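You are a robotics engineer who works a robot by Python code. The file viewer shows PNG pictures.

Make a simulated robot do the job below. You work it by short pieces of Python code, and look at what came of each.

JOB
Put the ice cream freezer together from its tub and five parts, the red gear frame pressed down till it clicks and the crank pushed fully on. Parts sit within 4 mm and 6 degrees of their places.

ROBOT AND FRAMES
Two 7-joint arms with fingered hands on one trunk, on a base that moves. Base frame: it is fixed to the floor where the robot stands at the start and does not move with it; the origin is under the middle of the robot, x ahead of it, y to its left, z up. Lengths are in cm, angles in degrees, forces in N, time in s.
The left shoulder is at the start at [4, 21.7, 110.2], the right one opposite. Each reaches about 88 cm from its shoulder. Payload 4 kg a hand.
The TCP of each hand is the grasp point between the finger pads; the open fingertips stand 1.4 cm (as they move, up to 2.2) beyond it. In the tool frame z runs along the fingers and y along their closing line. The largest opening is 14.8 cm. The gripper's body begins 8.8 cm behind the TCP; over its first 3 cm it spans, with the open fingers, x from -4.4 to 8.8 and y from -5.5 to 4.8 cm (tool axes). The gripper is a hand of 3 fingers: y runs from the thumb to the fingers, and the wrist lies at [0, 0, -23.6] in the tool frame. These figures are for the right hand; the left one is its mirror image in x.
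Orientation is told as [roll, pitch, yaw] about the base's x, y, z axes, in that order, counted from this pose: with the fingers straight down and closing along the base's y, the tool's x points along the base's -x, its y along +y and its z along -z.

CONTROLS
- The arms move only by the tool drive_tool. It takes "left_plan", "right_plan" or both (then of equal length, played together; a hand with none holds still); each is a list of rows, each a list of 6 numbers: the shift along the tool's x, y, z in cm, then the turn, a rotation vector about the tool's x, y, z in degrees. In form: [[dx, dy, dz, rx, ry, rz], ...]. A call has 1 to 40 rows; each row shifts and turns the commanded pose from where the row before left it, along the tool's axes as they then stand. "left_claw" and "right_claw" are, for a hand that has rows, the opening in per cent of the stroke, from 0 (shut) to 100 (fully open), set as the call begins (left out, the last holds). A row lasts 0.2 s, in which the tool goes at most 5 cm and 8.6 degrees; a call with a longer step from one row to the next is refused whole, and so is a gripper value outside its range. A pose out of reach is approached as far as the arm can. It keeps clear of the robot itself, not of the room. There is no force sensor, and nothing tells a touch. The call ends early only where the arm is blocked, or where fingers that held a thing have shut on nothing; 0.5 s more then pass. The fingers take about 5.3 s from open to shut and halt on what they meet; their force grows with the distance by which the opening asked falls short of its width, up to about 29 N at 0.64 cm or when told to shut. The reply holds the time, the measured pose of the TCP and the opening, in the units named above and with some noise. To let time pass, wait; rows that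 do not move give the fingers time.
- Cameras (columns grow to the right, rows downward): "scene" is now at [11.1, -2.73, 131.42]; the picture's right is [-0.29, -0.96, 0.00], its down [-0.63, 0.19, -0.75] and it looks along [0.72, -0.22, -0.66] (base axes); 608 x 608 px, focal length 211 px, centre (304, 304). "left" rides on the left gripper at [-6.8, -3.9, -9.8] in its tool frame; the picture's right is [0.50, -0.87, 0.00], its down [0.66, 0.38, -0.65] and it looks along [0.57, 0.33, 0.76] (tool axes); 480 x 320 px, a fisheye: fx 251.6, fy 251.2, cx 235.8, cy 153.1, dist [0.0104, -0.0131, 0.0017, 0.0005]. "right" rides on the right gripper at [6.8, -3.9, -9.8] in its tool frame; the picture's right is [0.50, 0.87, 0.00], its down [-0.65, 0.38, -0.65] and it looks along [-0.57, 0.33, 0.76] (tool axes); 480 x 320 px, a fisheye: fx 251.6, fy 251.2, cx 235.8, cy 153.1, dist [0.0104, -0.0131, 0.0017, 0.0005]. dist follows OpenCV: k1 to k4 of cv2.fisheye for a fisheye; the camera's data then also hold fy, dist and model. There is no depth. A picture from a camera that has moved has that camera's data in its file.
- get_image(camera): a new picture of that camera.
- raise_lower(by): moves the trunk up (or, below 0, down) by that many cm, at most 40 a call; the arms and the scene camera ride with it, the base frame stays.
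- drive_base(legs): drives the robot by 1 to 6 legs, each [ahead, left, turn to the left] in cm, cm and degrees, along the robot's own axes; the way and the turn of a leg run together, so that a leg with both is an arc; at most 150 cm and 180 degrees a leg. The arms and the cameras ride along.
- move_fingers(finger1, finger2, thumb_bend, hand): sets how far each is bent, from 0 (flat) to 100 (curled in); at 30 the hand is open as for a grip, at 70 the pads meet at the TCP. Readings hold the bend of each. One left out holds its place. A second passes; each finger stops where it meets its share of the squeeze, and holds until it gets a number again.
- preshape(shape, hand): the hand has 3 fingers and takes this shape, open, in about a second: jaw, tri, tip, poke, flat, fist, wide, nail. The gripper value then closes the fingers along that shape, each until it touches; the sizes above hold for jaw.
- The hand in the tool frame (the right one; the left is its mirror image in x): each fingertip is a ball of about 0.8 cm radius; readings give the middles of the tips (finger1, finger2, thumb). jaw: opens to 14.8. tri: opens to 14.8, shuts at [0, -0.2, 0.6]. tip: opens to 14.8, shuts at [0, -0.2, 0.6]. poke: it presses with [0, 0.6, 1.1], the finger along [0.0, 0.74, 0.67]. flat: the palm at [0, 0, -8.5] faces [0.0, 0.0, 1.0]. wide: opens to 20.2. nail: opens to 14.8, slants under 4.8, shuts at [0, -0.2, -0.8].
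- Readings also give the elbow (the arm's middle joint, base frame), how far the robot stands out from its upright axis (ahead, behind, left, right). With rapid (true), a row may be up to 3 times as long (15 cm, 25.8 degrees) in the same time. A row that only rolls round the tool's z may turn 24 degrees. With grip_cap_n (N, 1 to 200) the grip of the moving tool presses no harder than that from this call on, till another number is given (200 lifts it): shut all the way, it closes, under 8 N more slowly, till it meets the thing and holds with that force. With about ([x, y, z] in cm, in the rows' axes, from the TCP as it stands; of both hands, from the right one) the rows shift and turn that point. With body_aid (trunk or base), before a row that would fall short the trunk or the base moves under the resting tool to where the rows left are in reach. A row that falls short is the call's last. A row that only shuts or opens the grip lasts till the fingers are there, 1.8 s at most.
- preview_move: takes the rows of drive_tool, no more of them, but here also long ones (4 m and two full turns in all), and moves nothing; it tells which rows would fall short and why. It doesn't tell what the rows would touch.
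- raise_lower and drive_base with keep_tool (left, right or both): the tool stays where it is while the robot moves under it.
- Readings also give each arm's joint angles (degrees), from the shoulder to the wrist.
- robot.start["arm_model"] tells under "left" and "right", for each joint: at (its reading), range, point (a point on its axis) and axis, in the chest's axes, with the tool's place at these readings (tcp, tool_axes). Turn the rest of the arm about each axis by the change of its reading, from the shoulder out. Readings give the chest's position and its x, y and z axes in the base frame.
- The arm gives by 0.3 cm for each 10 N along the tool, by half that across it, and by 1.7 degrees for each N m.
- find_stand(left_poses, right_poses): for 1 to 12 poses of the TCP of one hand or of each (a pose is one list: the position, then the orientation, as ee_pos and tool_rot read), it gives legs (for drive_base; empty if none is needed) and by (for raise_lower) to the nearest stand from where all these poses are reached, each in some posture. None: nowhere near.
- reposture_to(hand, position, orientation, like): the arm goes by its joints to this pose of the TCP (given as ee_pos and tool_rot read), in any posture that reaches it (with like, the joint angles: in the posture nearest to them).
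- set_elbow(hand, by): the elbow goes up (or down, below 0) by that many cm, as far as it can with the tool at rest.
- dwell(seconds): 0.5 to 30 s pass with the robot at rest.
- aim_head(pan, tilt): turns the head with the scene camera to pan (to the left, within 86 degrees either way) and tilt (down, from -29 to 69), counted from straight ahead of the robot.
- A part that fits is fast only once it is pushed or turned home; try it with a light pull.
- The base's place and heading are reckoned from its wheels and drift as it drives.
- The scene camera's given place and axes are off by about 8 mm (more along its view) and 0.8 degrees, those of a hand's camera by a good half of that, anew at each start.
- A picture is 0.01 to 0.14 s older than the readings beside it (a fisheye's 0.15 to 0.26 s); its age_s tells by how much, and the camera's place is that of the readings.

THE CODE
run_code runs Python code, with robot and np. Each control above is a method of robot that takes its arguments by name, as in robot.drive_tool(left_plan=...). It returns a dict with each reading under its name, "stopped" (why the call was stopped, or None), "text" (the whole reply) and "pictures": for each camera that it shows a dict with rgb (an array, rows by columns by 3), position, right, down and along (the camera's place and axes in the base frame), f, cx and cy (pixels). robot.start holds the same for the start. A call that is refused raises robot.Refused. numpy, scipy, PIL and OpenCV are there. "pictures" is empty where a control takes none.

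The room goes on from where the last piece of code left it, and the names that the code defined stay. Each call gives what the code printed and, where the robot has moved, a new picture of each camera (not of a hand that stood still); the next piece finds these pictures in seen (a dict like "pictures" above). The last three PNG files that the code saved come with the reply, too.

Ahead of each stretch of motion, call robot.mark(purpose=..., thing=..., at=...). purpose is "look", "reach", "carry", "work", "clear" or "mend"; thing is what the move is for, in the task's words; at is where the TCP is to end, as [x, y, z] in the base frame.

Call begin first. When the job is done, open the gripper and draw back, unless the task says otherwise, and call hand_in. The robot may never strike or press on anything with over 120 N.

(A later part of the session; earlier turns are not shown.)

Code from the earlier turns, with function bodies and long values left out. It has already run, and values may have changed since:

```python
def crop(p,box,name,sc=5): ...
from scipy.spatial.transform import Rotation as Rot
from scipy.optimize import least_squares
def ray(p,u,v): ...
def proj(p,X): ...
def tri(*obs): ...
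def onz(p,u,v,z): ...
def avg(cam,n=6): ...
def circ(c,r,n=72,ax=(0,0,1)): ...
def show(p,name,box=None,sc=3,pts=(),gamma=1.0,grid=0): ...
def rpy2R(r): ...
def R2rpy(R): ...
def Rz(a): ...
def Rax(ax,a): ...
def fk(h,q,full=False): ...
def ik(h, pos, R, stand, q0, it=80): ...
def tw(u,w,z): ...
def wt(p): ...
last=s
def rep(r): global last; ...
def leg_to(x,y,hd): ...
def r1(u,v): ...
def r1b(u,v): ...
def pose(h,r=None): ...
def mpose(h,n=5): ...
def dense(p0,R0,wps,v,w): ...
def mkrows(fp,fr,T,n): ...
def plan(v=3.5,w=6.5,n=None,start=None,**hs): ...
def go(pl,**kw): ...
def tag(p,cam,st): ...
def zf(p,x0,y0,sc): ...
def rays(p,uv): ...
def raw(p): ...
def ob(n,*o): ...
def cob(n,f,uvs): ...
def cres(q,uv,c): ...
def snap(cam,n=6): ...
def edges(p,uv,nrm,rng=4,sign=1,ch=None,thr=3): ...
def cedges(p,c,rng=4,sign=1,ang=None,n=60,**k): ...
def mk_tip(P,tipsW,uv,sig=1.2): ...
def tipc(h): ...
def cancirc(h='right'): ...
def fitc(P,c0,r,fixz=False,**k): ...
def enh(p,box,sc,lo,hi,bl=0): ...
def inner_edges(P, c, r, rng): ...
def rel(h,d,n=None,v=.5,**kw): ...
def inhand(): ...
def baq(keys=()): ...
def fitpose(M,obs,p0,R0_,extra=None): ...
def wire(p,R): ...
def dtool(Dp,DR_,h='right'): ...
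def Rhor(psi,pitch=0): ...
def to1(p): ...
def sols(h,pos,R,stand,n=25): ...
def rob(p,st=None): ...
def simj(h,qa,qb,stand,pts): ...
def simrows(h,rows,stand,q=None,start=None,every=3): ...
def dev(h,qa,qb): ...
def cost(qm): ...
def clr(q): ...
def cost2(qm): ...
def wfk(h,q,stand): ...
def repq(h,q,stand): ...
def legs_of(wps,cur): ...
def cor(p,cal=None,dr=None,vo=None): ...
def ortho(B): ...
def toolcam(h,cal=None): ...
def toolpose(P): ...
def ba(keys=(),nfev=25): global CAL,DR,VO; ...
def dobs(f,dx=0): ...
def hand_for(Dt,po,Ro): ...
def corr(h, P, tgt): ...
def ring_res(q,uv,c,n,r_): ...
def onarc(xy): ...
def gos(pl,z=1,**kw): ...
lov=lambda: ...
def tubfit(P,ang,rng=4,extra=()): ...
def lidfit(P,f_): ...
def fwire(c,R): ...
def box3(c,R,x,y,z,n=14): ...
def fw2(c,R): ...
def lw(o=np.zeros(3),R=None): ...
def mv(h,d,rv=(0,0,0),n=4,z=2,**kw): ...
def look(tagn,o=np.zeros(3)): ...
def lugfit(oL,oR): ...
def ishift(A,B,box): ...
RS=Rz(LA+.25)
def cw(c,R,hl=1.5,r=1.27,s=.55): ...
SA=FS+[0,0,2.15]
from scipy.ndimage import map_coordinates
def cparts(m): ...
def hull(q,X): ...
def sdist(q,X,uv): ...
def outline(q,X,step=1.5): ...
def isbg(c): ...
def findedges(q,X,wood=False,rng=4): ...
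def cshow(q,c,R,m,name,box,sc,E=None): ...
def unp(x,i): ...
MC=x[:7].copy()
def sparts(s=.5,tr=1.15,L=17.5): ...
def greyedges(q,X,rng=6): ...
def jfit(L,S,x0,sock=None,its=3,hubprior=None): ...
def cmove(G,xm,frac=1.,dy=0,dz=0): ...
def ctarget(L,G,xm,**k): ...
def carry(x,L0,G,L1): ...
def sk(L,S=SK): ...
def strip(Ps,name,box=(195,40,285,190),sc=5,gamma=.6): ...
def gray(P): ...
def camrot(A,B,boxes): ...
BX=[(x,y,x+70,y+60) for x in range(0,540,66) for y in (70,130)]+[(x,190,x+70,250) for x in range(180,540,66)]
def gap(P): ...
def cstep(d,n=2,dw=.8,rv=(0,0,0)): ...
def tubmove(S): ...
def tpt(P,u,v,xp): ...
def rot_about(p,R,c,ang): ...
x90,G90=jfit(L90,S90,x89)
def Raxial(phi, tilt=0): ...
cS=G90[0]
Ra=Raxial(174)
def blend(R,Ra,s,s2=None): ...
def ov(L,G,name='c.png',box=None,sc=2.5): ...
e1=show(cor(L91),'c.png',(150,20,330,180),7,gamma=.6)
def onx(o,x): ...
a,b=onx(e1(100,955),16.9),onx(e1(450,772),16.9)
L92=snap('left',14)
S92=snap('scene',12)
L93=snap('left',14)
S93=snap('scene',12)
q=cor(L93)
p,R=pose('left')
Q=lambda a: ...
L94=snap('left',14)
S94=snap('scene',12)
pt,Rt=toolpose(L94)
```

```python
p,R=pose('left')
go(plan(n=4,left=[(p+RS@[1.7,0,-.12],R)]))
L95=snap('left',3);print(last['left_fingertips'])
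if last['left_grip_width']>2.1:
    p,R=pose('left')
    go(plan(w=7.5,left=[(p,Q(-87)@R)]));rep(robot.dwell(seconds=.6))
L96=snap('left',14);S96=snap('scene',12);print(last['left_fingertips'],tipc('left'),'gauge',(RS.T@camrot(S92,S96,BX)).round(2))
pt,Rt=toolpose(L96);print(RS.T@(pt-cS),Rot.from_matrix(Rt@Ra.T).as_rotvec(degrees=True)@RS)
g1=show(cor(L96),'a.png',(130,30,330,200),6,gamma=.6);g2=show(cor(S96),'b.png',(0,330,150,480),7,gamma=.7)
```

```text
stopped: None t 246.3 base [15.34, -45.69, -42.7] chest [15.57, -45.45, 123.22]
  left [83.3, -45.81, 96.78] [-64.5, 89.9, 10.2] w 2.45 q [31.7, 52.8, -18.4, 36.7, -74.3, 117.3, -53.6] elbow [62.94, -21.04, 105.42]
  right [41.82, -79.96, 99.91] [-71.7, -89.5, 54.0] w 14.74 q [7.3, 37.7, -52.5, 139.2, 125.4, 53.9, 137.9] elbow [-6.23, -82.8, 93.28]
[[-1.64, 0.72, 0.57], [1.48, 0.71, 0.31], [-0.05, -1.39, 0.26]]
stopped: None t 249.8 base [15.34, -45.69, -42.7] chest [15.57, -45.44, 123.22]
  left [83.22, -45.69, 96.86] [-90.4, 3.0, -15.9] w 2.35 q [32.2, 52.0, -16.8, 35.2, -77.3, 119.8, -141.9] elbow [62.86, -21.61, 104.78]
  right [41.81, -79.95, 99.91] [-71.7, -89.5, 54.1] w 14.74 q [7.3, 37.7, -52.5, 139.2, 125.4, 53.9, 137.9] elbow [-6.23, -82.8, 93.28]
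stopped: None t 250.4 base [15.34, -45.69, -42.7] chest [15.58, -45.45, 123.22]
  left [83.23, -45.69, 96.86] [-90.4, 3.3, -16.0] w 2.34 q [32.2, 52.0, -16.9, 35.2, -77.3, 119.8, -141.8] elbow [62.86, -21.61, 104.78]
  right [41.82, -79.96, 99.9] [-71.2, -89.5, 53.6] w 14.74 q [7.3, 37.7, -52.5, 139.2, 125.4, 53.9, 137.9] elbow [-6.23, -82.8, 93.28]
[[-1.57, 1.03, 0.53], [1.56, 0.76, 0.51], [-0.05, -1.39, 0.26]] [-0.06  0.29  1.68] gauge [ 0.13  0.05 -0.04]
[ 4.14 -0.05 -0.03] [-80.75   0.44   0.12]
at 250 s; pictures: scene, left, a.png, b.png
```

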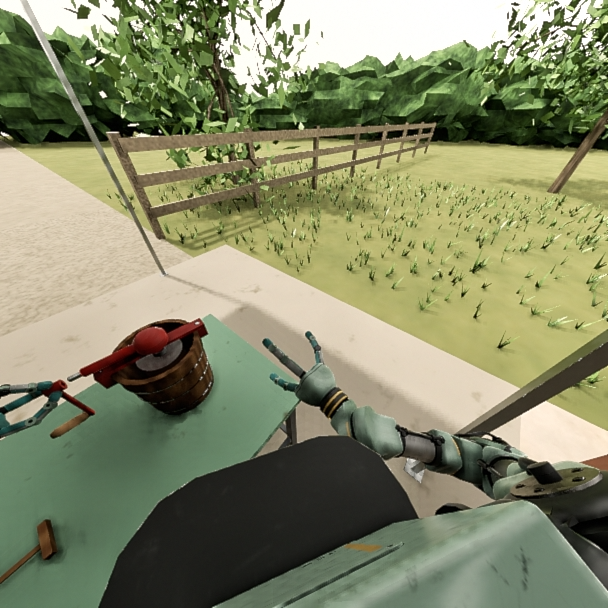

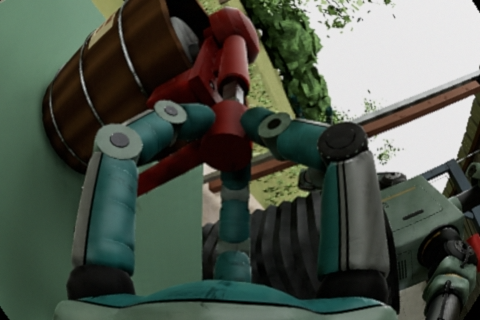

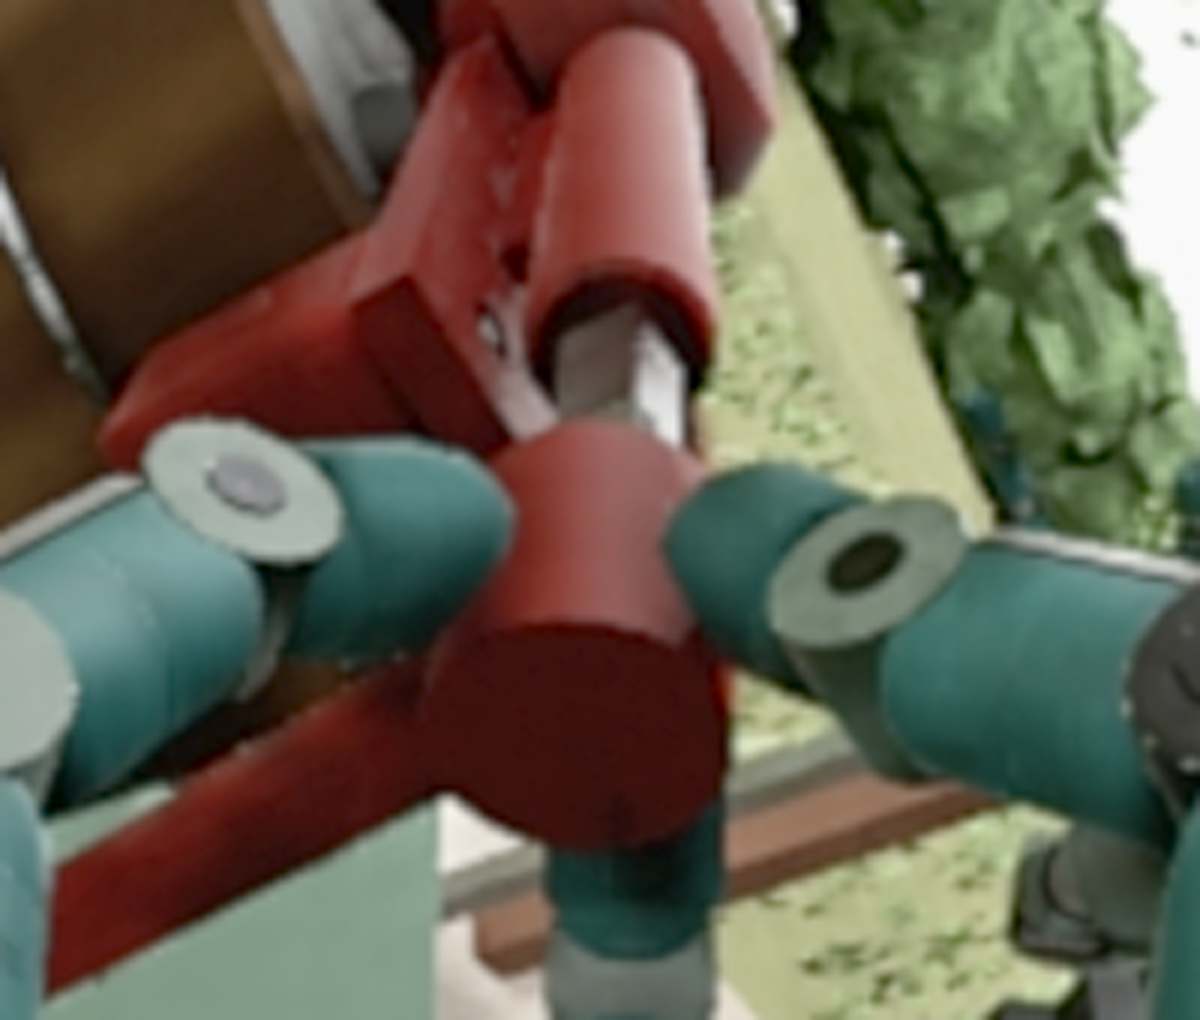

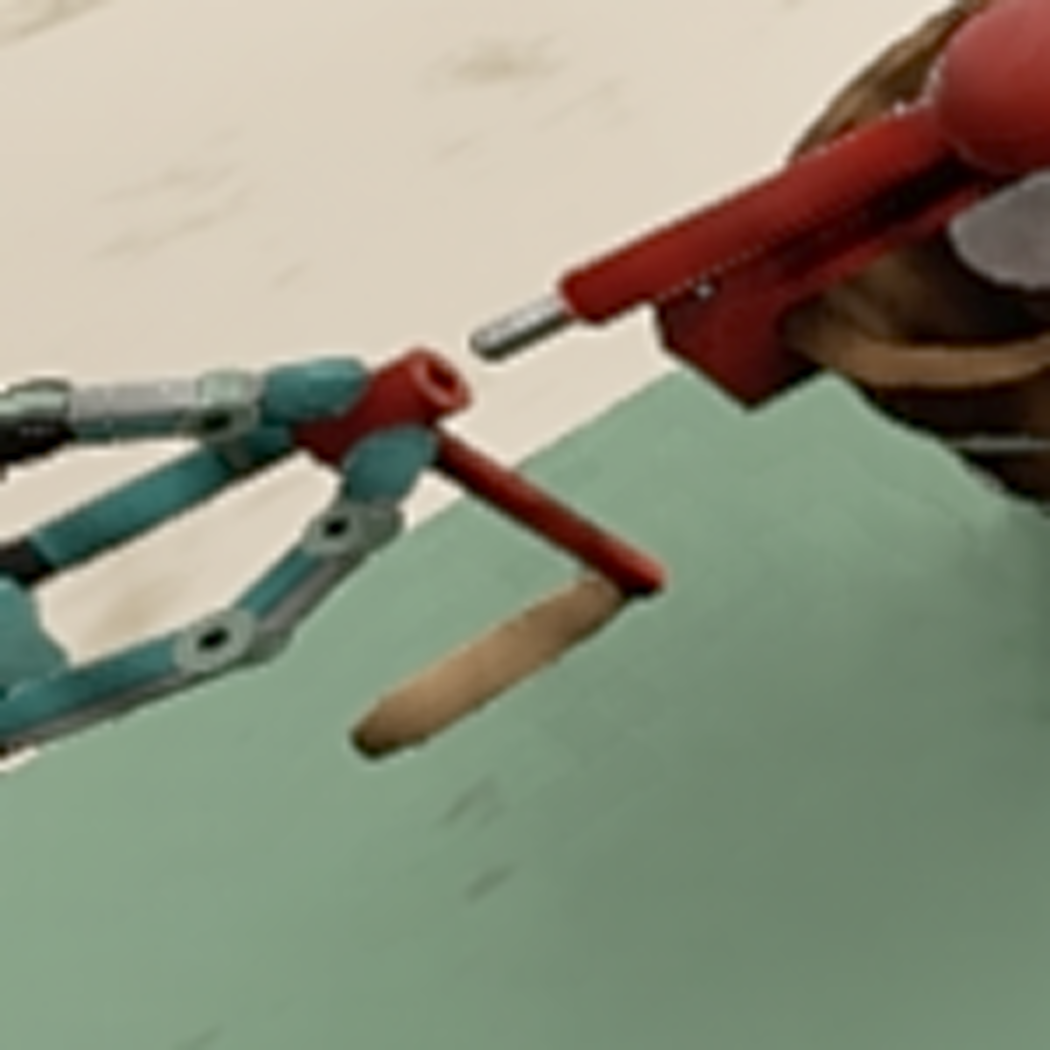

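```python
x0=x90.copy(); x0[:6]=[19.9,-.26,0,-90,0,0]
def Gof(x):
    c=SA+RS@x[:3];R=RS@Rot.from_rotvec(x[3:6],degrees=True).as_matrix()
    return c,R,G90[2],G90[3]
G0=Gof(x0)
ov(L96,G0,'a.png',(100,20,360,220),5); ov(S96,G0,'b.png',(0,330,150,480),7); show(cor(L96),'c.png',None,2.5,gamma=.7)
```

```text
at 250 s; pictures: a.png, b.png, c.png
```

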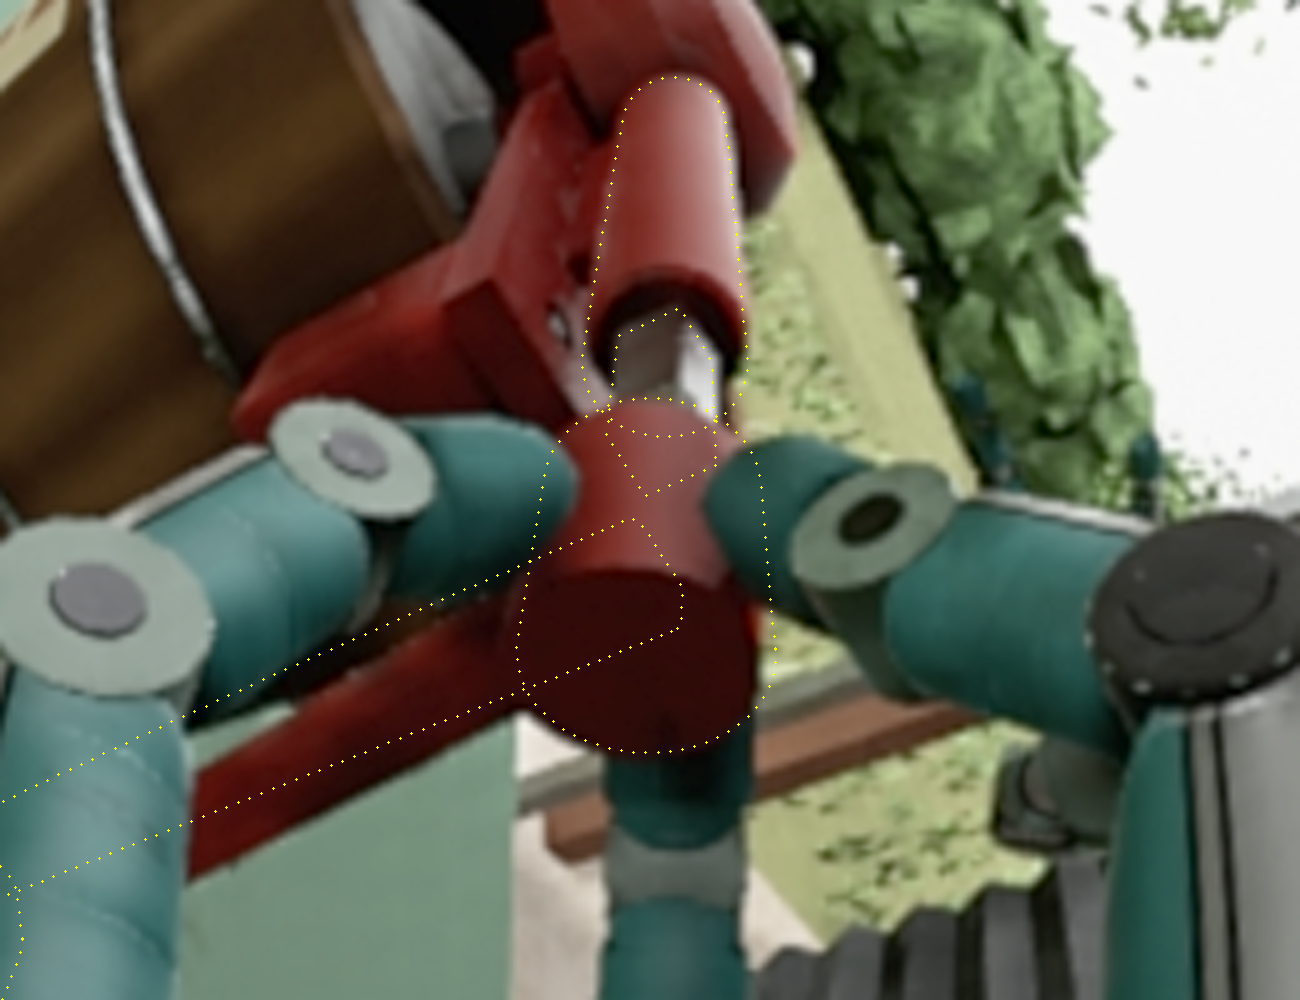

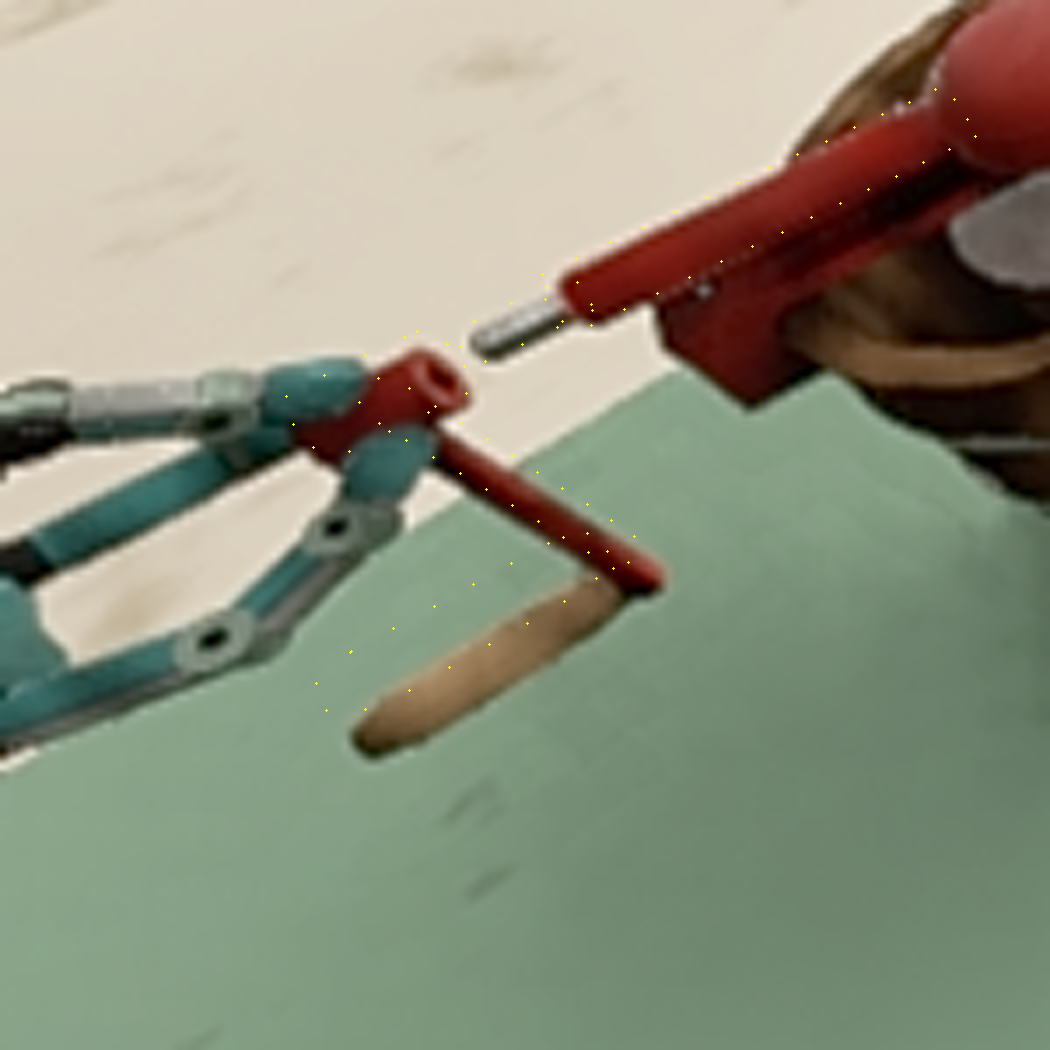

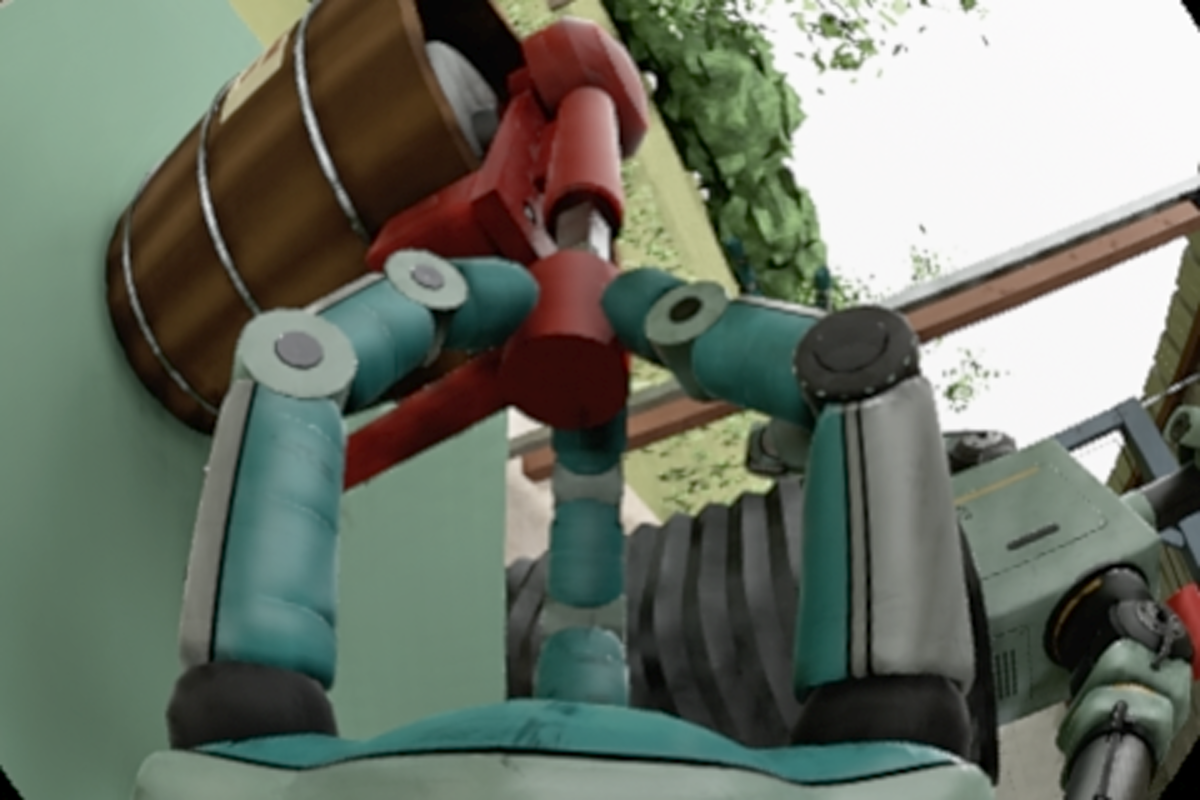

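```python
def prof(q,u,n,t):
    im=np.asarray(q['rgb']).astype(float);P=u+t[:,None]*n
    if P.min()<0 or P[:,0].max()>im.shape[1]-1 or P[:,1].max()>im.shape[0]-1: return None
    return np.stack([map_coordinates(im[...,k],[P[:,1],P[:,0]],order=1) for k in range(3)],1)
def teal(c): return (c[2]>1.25*c[0]) and (c[2]>.88*c[1])
def rededges(q,X,wood=False,rng=4,okteal=False):
    uv,nr=outline(q,X);t=np.arange(-rng,rng+.01,.1);out=[]
    for u,n in zip(uv,nr):
        c=prof(q,u,n,t)
        if c is None: continue
        fg=(c[0,0]>1.15*c[0,1]) and (c[0,0]<1.9*c[0,1]) if wood else c[0,0]>1.6*c[0,1]
        if not fg or c[-1,0]>1.15*c[-1,1] or (teal(c[-1]) and not okteal): continue
        g=c[:,2] if wood else c[:,1];dg=np.convolve(np.gradient(g),np.ones(9)/9,'same');i=dg.argmax()
        if i<12 or i>len(t)-13: continue
        a,b=g[max(0,i-18)],g[min(len(t)-1,i+18)]
        if b-a<25: continue
        sl=slice(max(0,i-18),i+19);j=np.abs(g[sl]-(a+b)/2).argmin();out.append(u+t[sl][j]*n)
    return np.array(out).reshape(-1,2)
def faceedges(q,X,rng=4):
    uv,nr=outline(q,X);t=np.arange(-rng,rng+.01,.1);out=[]
    for u,n in zip(uv,nr):
        c=prof(q,u,n,t)
        if c is None or c[0,0]<2*c[0,1] or c[0,0]>70: continue
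        d=c[-1]-c[0]
        if np.linalg.norm(d)<22: continue
        g=c@d/np.linalg.norm(d);dg=np.convolve(np.gradient(g),np.ones(9)/9,'same');i=dg.argmax()
        if i<12 or i>len(t)-13: continue
        a,b=g[max(0,i-18)],g[min(len(t)-1,i+18)]
        sl=slice(max(0,i-18),i+19);j=np.abs(g[sl]-(a+b)/2).argmin();out.append(u+t[sl][j]*n)
    return np.array(out).reshape(-1,2)
def UU(x):
    return SA+RS@x[:3],RS@Rot.from_rotvec(np.radians(x[3:6])).as_matrix()@RD,SA+RS@(x[6:9]+[16,0,0])-RS@Rz(x[9])@[16,0,0],RS@Rz(x[9]),RS@x[10:13]
RD=Rot.from_rotvec([-90,0,0],degrees=True).as_matrix()
def disc(x,r):
    t=np.linspace(0,2*np.pi,73)[:-1];return np.c_[0*t+x,r*np.cos(t),r*np.sin(t)]
def jfit2(L,S,x0,its=3,pre=None,ref=None,boxL=(130,40,330,200),boxS=(20,345,140,450)):
    qL,qS=cor(L),cor(S);x=np.array(x0,float);CP=cparts(MC);ref=x90 if ref is None else ref
    def WW(x):
        c,R,cs,Rs,o=UU(x);return [X@R.T+c for X in CP]+[X@Rs.T+cs for X in sparts(*x[13:16])]+[disc(MC[1],MC[0])@R.T+c,disc(15,x[14])@Rs.T+cs],o
    for it in range(its):
        W,o=WW(x);rg=6 if it==0 else 4;Z=np.zeros((0,2))
        EL=[rededges(qL,W[0],False,rg),rededges(qL,W[1],False,rg),Z,Z,rededges(qL,W[4],False,rg),faceedges(qL,W[5],rg),faceedges(qL,W[6],3)]
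        ES=[rededges(qS,W[0]+o,False,3),rededges(qS,W[1]+o,False,2.5),rededges(qS,W[2]+o,True,3),Z,rededges(qS,W[4]+o,False,3),Z,Z]
        def f(x):
            W,o=WW(x)
            r=[sdist(qL,X,e) for X,e in zip(W,EL) if len(e)]+[sdist(qS,X+o,e)*1.5 for X,e in zip(W,ES) if len(e)]
            r=np.concatenate(r);r=np.sign(r)*.4*np.sqrt(np.log1p((r/.4)**2))
            return np.r_[r,(x[6:9]-ref[6:9])/.2*.6,(x[9]-ref[9])/.3*.6,(x[10:13]-ref[10:13])/.2*.6,(x[13:16]-[.5,1.17,17.5])/[.02,.05,.1]*.6]
        so=least_squares(f,x);x=so.x
    sd=np.sqrt(np.diag(np.linalg.inv(so.jac.T@so.jac)))*.5
    c,R,cs,Rs,o=UU(x);print('x',x.round(2),'\nsd',sd.round(2),[len(e) for e in EL],[len(e) for e in ES])
    print('mouth',(Rs.T@(c+R@[-MC[1],0,0]-cs)).round(2),'hub',(Rs.T@(c-cs)).round(2),'rot',Rot.from_matrix(Rs.T@R@RD.T).as_rotvec(degrees=True).round(2))
    pt,Rt=toolpose(L);print('hub - tcp',(RS.T@(c-pt)).round(2),'in tool',(Rt.T@(c-pt)).round(2))
    W,o=WW(x)
    for q,E_,oo,nm,box,sc in ((qL,EL,0,'a.png',boxL,6),(qS,ES,o,'b.png',boxS,9)):
        pts=[q['position']+rays(q,outline(q,X+oo)[0]) for X in W]+[box3(c+oo,R,(-MC[1],-MC[1]),(-.5,.5),(-.5,.5),10),circ(c+oo+R@[-MC[1],0,0],MC[0],50,R[:,0])]
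        show(q,nm,box,sc,gamma=.7,pts=[np.concatenate(pts),q['position']+rays(q,np.concatenate(E_))])
    return x,(c,R,cs,Rs)
# coarse start from picks
xa=x90.copy();xa[:6]=[19.9,-.26,0,0,0,0]
qL,qS=cor(L96),cor(S96)
def f(v):
    x=xa.copy();x[:6]=v;c,R,cs,Rs,o=UU(x);CP=cparts(MC)
    U=lambda g,l:np.array([g(*u)[1:] for u in l])
    return np.r_[sdist(qL,disc(MC[1],MC[0])@R.T+c,U(g1,[(575,624),(590,852),(728,740),(422,725)])),sdist(qL,CP[0]@R.T+c,U(g1,[(600,420)])),sdist(qL,CP[1]@R.T+c,U(g1,[(440,795),(50,995),(400,665),(55,868)])),
      proj(qS,c+o+R@[-MC[1],0,0])[0]-g2(440,381)[1:],proj(qS,c+o+R@[.1,12.3,0])[0]-g2(652,581)[1:],proj(qS,c+o+R@[7.6,11.5,0])[0]-g2(372,742)[1:]]
so=least_squares(f,xa[:6]);xa[:6]=so.x;print(so.x,so.fun.round(1))
x96,G96=jfit2(L96,S96,xa)
```

```text
[19.96 -0.27 -0.12  8.76  2.86  0.88] [ 0.4  0.2 -0.3 -0.1  0.3  0.  -0.3 -0.5 -0.   0.  -1.  -0.3  0.7  0.3 -0.8]
x [20.01 -0.28 -0.05  8.75  3.   -1.16 -0.01 -0.36  0.23 -0.37  0.03  0.36 -0.31  0.5   1.11 17.5 ] 
sd [0.03 0.03 0.02 0.21 0.31 0.38 0.09 0.04 0.02 0.24 0.06 0.11 0.11 0.02 0.01 0.08] [32, 66, 0, 0, 10, 55, 27] [12, 29, 26, 0, 19, 0, 0]
mouth [18.51  0.13 -0.2 ] hub [20.02  0.11 -0.28] rot [ 8.74  3.03 -0.79]
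hub - tcp [-0.55  0.04 -0.18] in tool [0.02 0.18 0.55]
at 250 s; pictures: a.png, b.png
```

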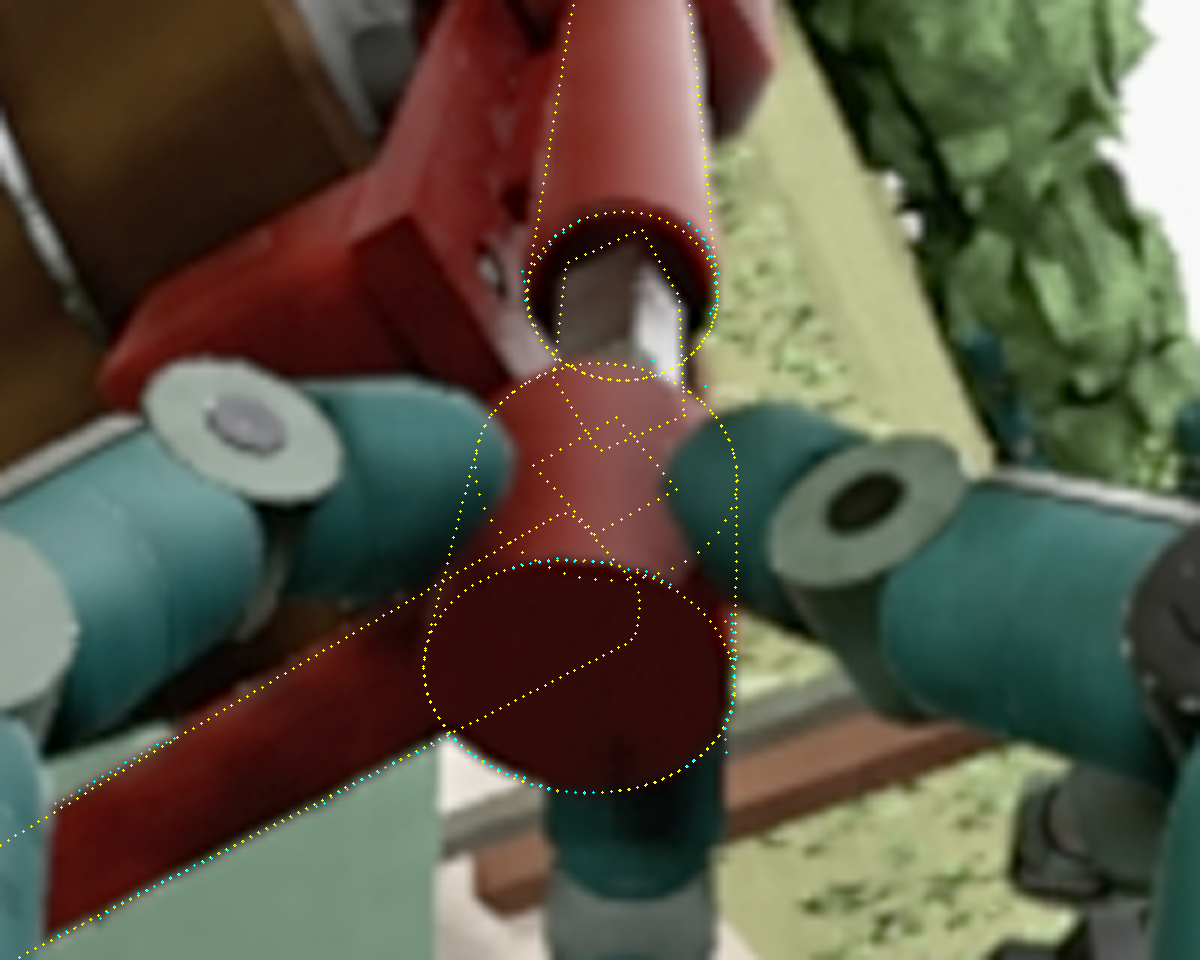

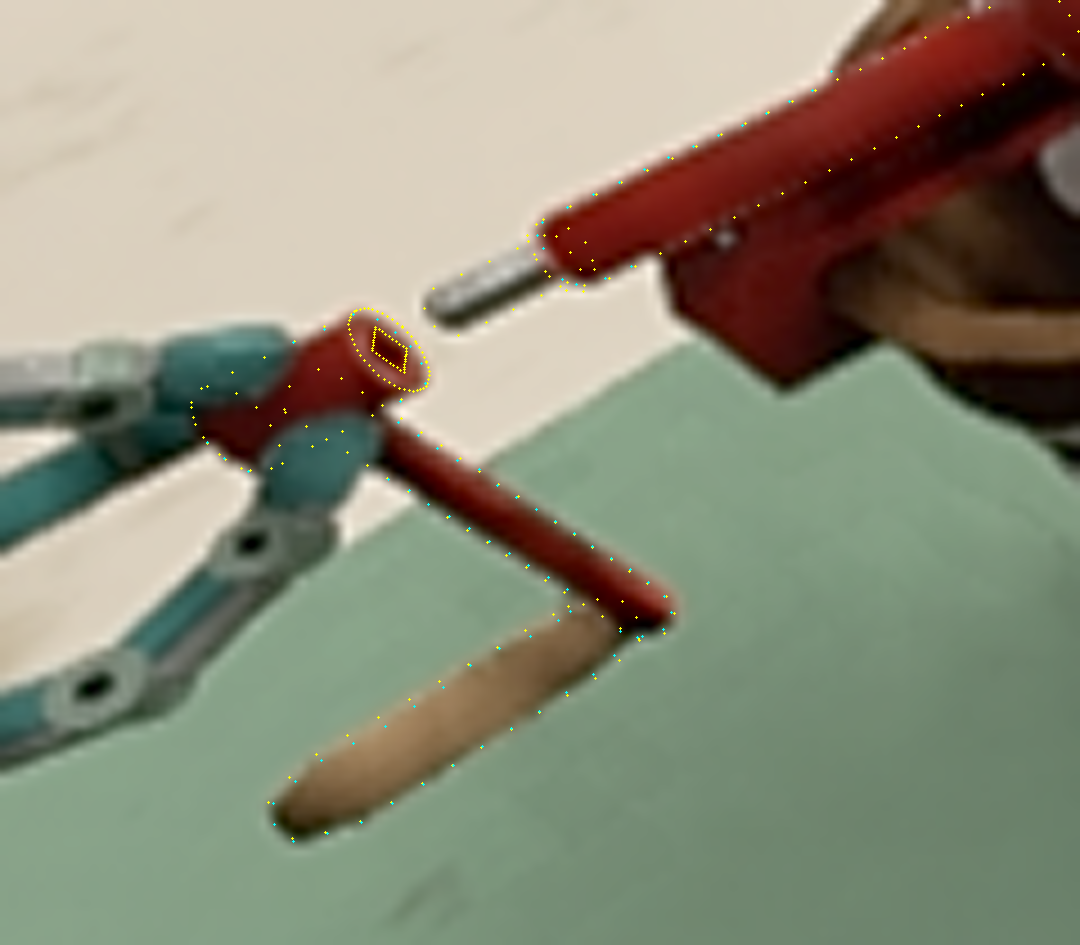

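```python
def ctarget2(L,G,xm,**k):
    c,R,cs,Rs=G;return ctarget(L,(c,R@RD.T,cs,Rs),xm,**k)
pT,RT=ctarget2(L96,G96,17.75)
print(pT,R2rpy(RT),RS.T@(pT-pose('left')[0]))
pl=plan(n=5,left=[(pT,RT)]);print(robot.preview_move(**pl)['text'][:300])
robot.mark(purpose='carry',thing='crank',at=[float(v) for v in cS+RS@[.55,0,.15]])
go(pl);rep(robot.dwell(seconds=.7))
L97=snap('left',14);S97=snap('scene',12)
def carry2(x,L0,G,L1):
    p0,Ra_=toolpose(L0);p1,R1=toolpose(L1);c=p1+R1@Ra_.T@(G[0]-p0);R=R1@Ra_.T@G[1];x=x.copy();x[:3]=RS.T@(c-SA);x[3:6]=Rot.from_matrix(RS.T@R@RD.T).as_rotvec(degrees=True);return x
x97,G97=jfit2(L97,S97,carry2(x96,L96,G96,L97));print('gauge',RS.T@camrot(S92,S97,BX))
```

```text
[ 83.09 -46.45  97.17] [-87.43  -5.47 -15.26] [-0.77 -0.07  0.31]
every row is in reach
left fingertips at the last pose, as now bent (base frame): [[84.6, -47.3, 96.2], [81.6, -46.5, 96.2], [82.9, -46.8, 98.4]]
stopped: None t 251.8 base [15.34, -45.69, -42.7] chest [15.57, -45.44, 123.22]
  left [83.1, -46.4, 97.08] [-87.6, -5.5, -14.8] w 2.29 q [28.0, 53.0, -12.6, 43.7, -75.4, 111.3, -141.8] elbow [62.01, -20.05, 104.65]
  right [41.81, -79.96, 99.9] [-71.4, -89.6, 53.8] w 14.74 q [7.3, 37.7, -52.5, 139.2, 125.4, 53.9, 137.9] elbow [-6.23, -82.8, 93.28]
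stopped: None t 252.5 base [15.34, -45.69, -42.7] chest [15.57, -45.45, 123.22]
  left [83.1, -46.39, 97.08] [-87.6, -5.6, -14.8] w 2.33 q [27.9, 53.0, -12.5, 43.8, -75.3, 111.2, -141.9] elbow [62.01, -20.05, 104.65]
  right [41.82, -79.96, 99.9] [-71.5, -89.6, 53.9] w 14.74 q [7.3, 37.7, -52.5, 139.2, 125.4, 53.9, 137.9] elbow [-6.23, -82.8, 93.28]
x [19.38 -0.34  0.23 -2.58 -0.26 -0.21 -0.14 -0.3   0.34 -0.47 -0.05  0.31 -0.36  0.5   1.09 17.5 ] 
sd [0.02 0.02 0.02 0.18 0.28 0.34 0.07 0.03 0.03 0.24 0.06 0.11 0.1  0.02 0.01 0.08] [38, 48, 0, 0, 0, 68, 34] [9, 25, 26, 0, 19, 0, 0]
mouth [18.   -0.01 -0.11] hub [19.52 -0.   -0.1 ] rot [-2.58 -0.27  0.26]
hub - tcp [-0.56 -0.04 -0.2 ] in tool [-0.01  0.18  0.57]
gauge [ 0.11  0.04 -0.04]
at 252 s; pictures: scene, left, a.png, b.png
```

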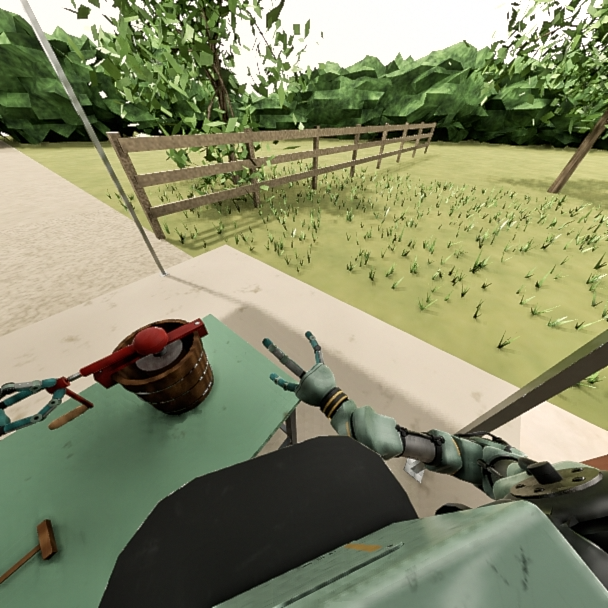

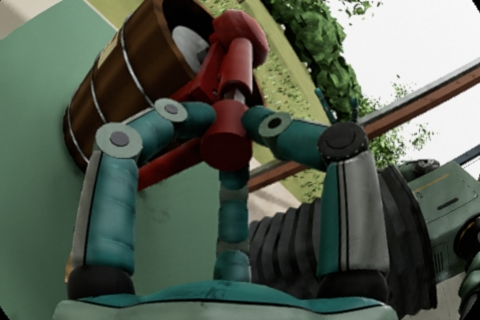

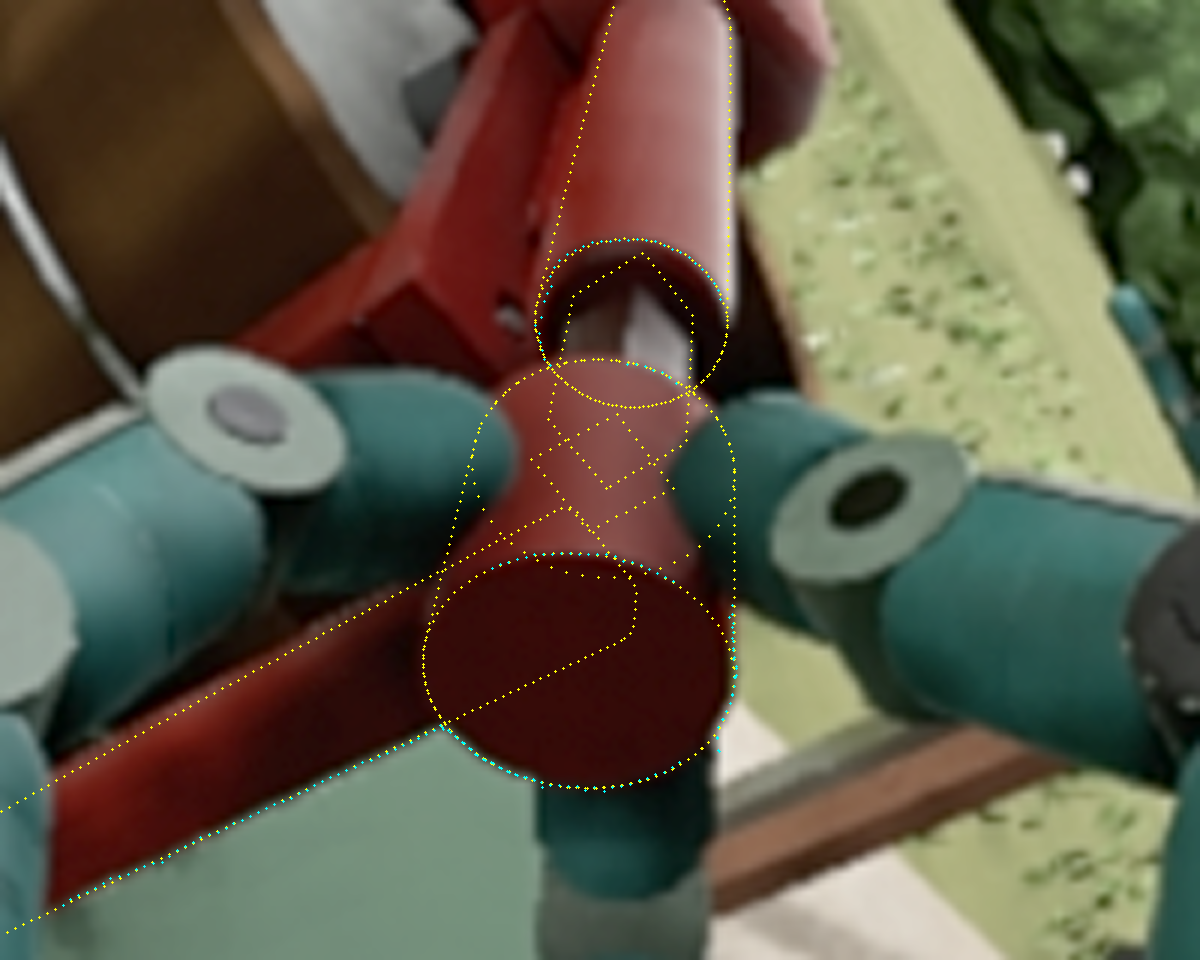

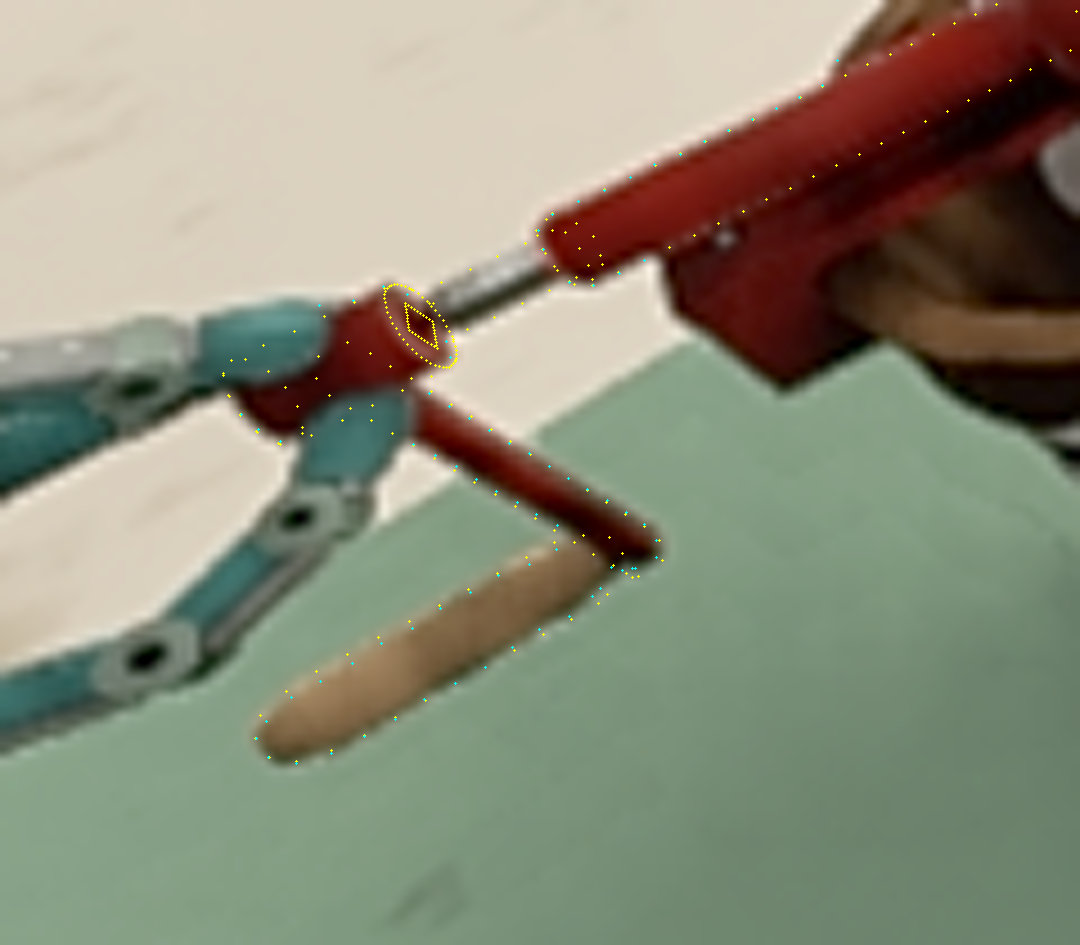

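```python
p,R=pose('left');R1_=Rot.from_rotvec(RS@[2.2,0,0],degrees=True).as_matrix()@R
go(plan(n=5,left=[(p+RS@[-.25,0,.09],R1_),(p+RS@[-1.1,.0,.09],R1_)]));rep(robot.dwell(seconds=.6))
L98=snap('left',14);S98=snap('scene',12)
x98,G98=jfit2(L98,S98,carry2(x97,L97,G97,L98));print('gauge',RS.T@camrot(S92,S98,BX))
```

```text
stopped: None t 254.1 base [15.34, -45.68, -42.7] chest [15.55, -45.42, 123.21]
  left [82.87, -47.44, 97.2] [-87.5, -3.6, -15.1] w 2.32 q [27.4, 52.6, -12.1, 46.1, -74.7, 108.9, -137.6] elbow [61.79, -20.01, 104.13]
  right [41.83, -80.06, 100.01] [-71.2, -89.5, 53.5] w 14.74 q [7.4, 37.7, -52.5, 139.2, 125.4, 53.9, 137.9] elbow [-6.23, -82.8, 93.28]
stopped: None t 254.7 base [15.34, -45.69, -42.7] chest [15.55, -45.42, 123.22]
  left [82.86, -47.47, 97.21] [-87.5, -3.6, -15.1] w 2.32 q [27.4, 52.6, -12.1, 46.2, -74.7, 108.9, -137.6] elbow [61.79, -20.01, 104.13]
  right [41.82, -80.07, 100.02] [-73.1, -89.5, 55.3] w 14.74 q [7.4, 37.7, -52.5, 139.2, 125.4, 53.9, 137.9] elbow [-6.23, -82.8, 93.28]
x [18.44 -0.23  0.41 -0.3  -1.27 -0.94 -0.08 -0.26  0.3  -0.46 -0.11  0.27 -0.38  0.5   1.16 17.5 ] 
sd [0.04 0.03 0.02 0.24 0.32 0.42 0.07 0.04 0.03 0.24 0.06 0.12 0.11 0.02 0.02 0.08] [33, 49, 0, 0, 0, 63, 20] [10, 24, 24, 0, 19, 0, 0]
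mouth [17.01  0.06  0.08] hub [18.52  0.05  0.11] rot [-0.29 -1.27 -0.48]
hub - tcp [-0.49 -0.05 -0.19] in tool [-0.03  0.17  0.5 ]
gauge [-0.1   0.22  0.01]
at 255 s; pictures: scene, left, a.png, b.png
```

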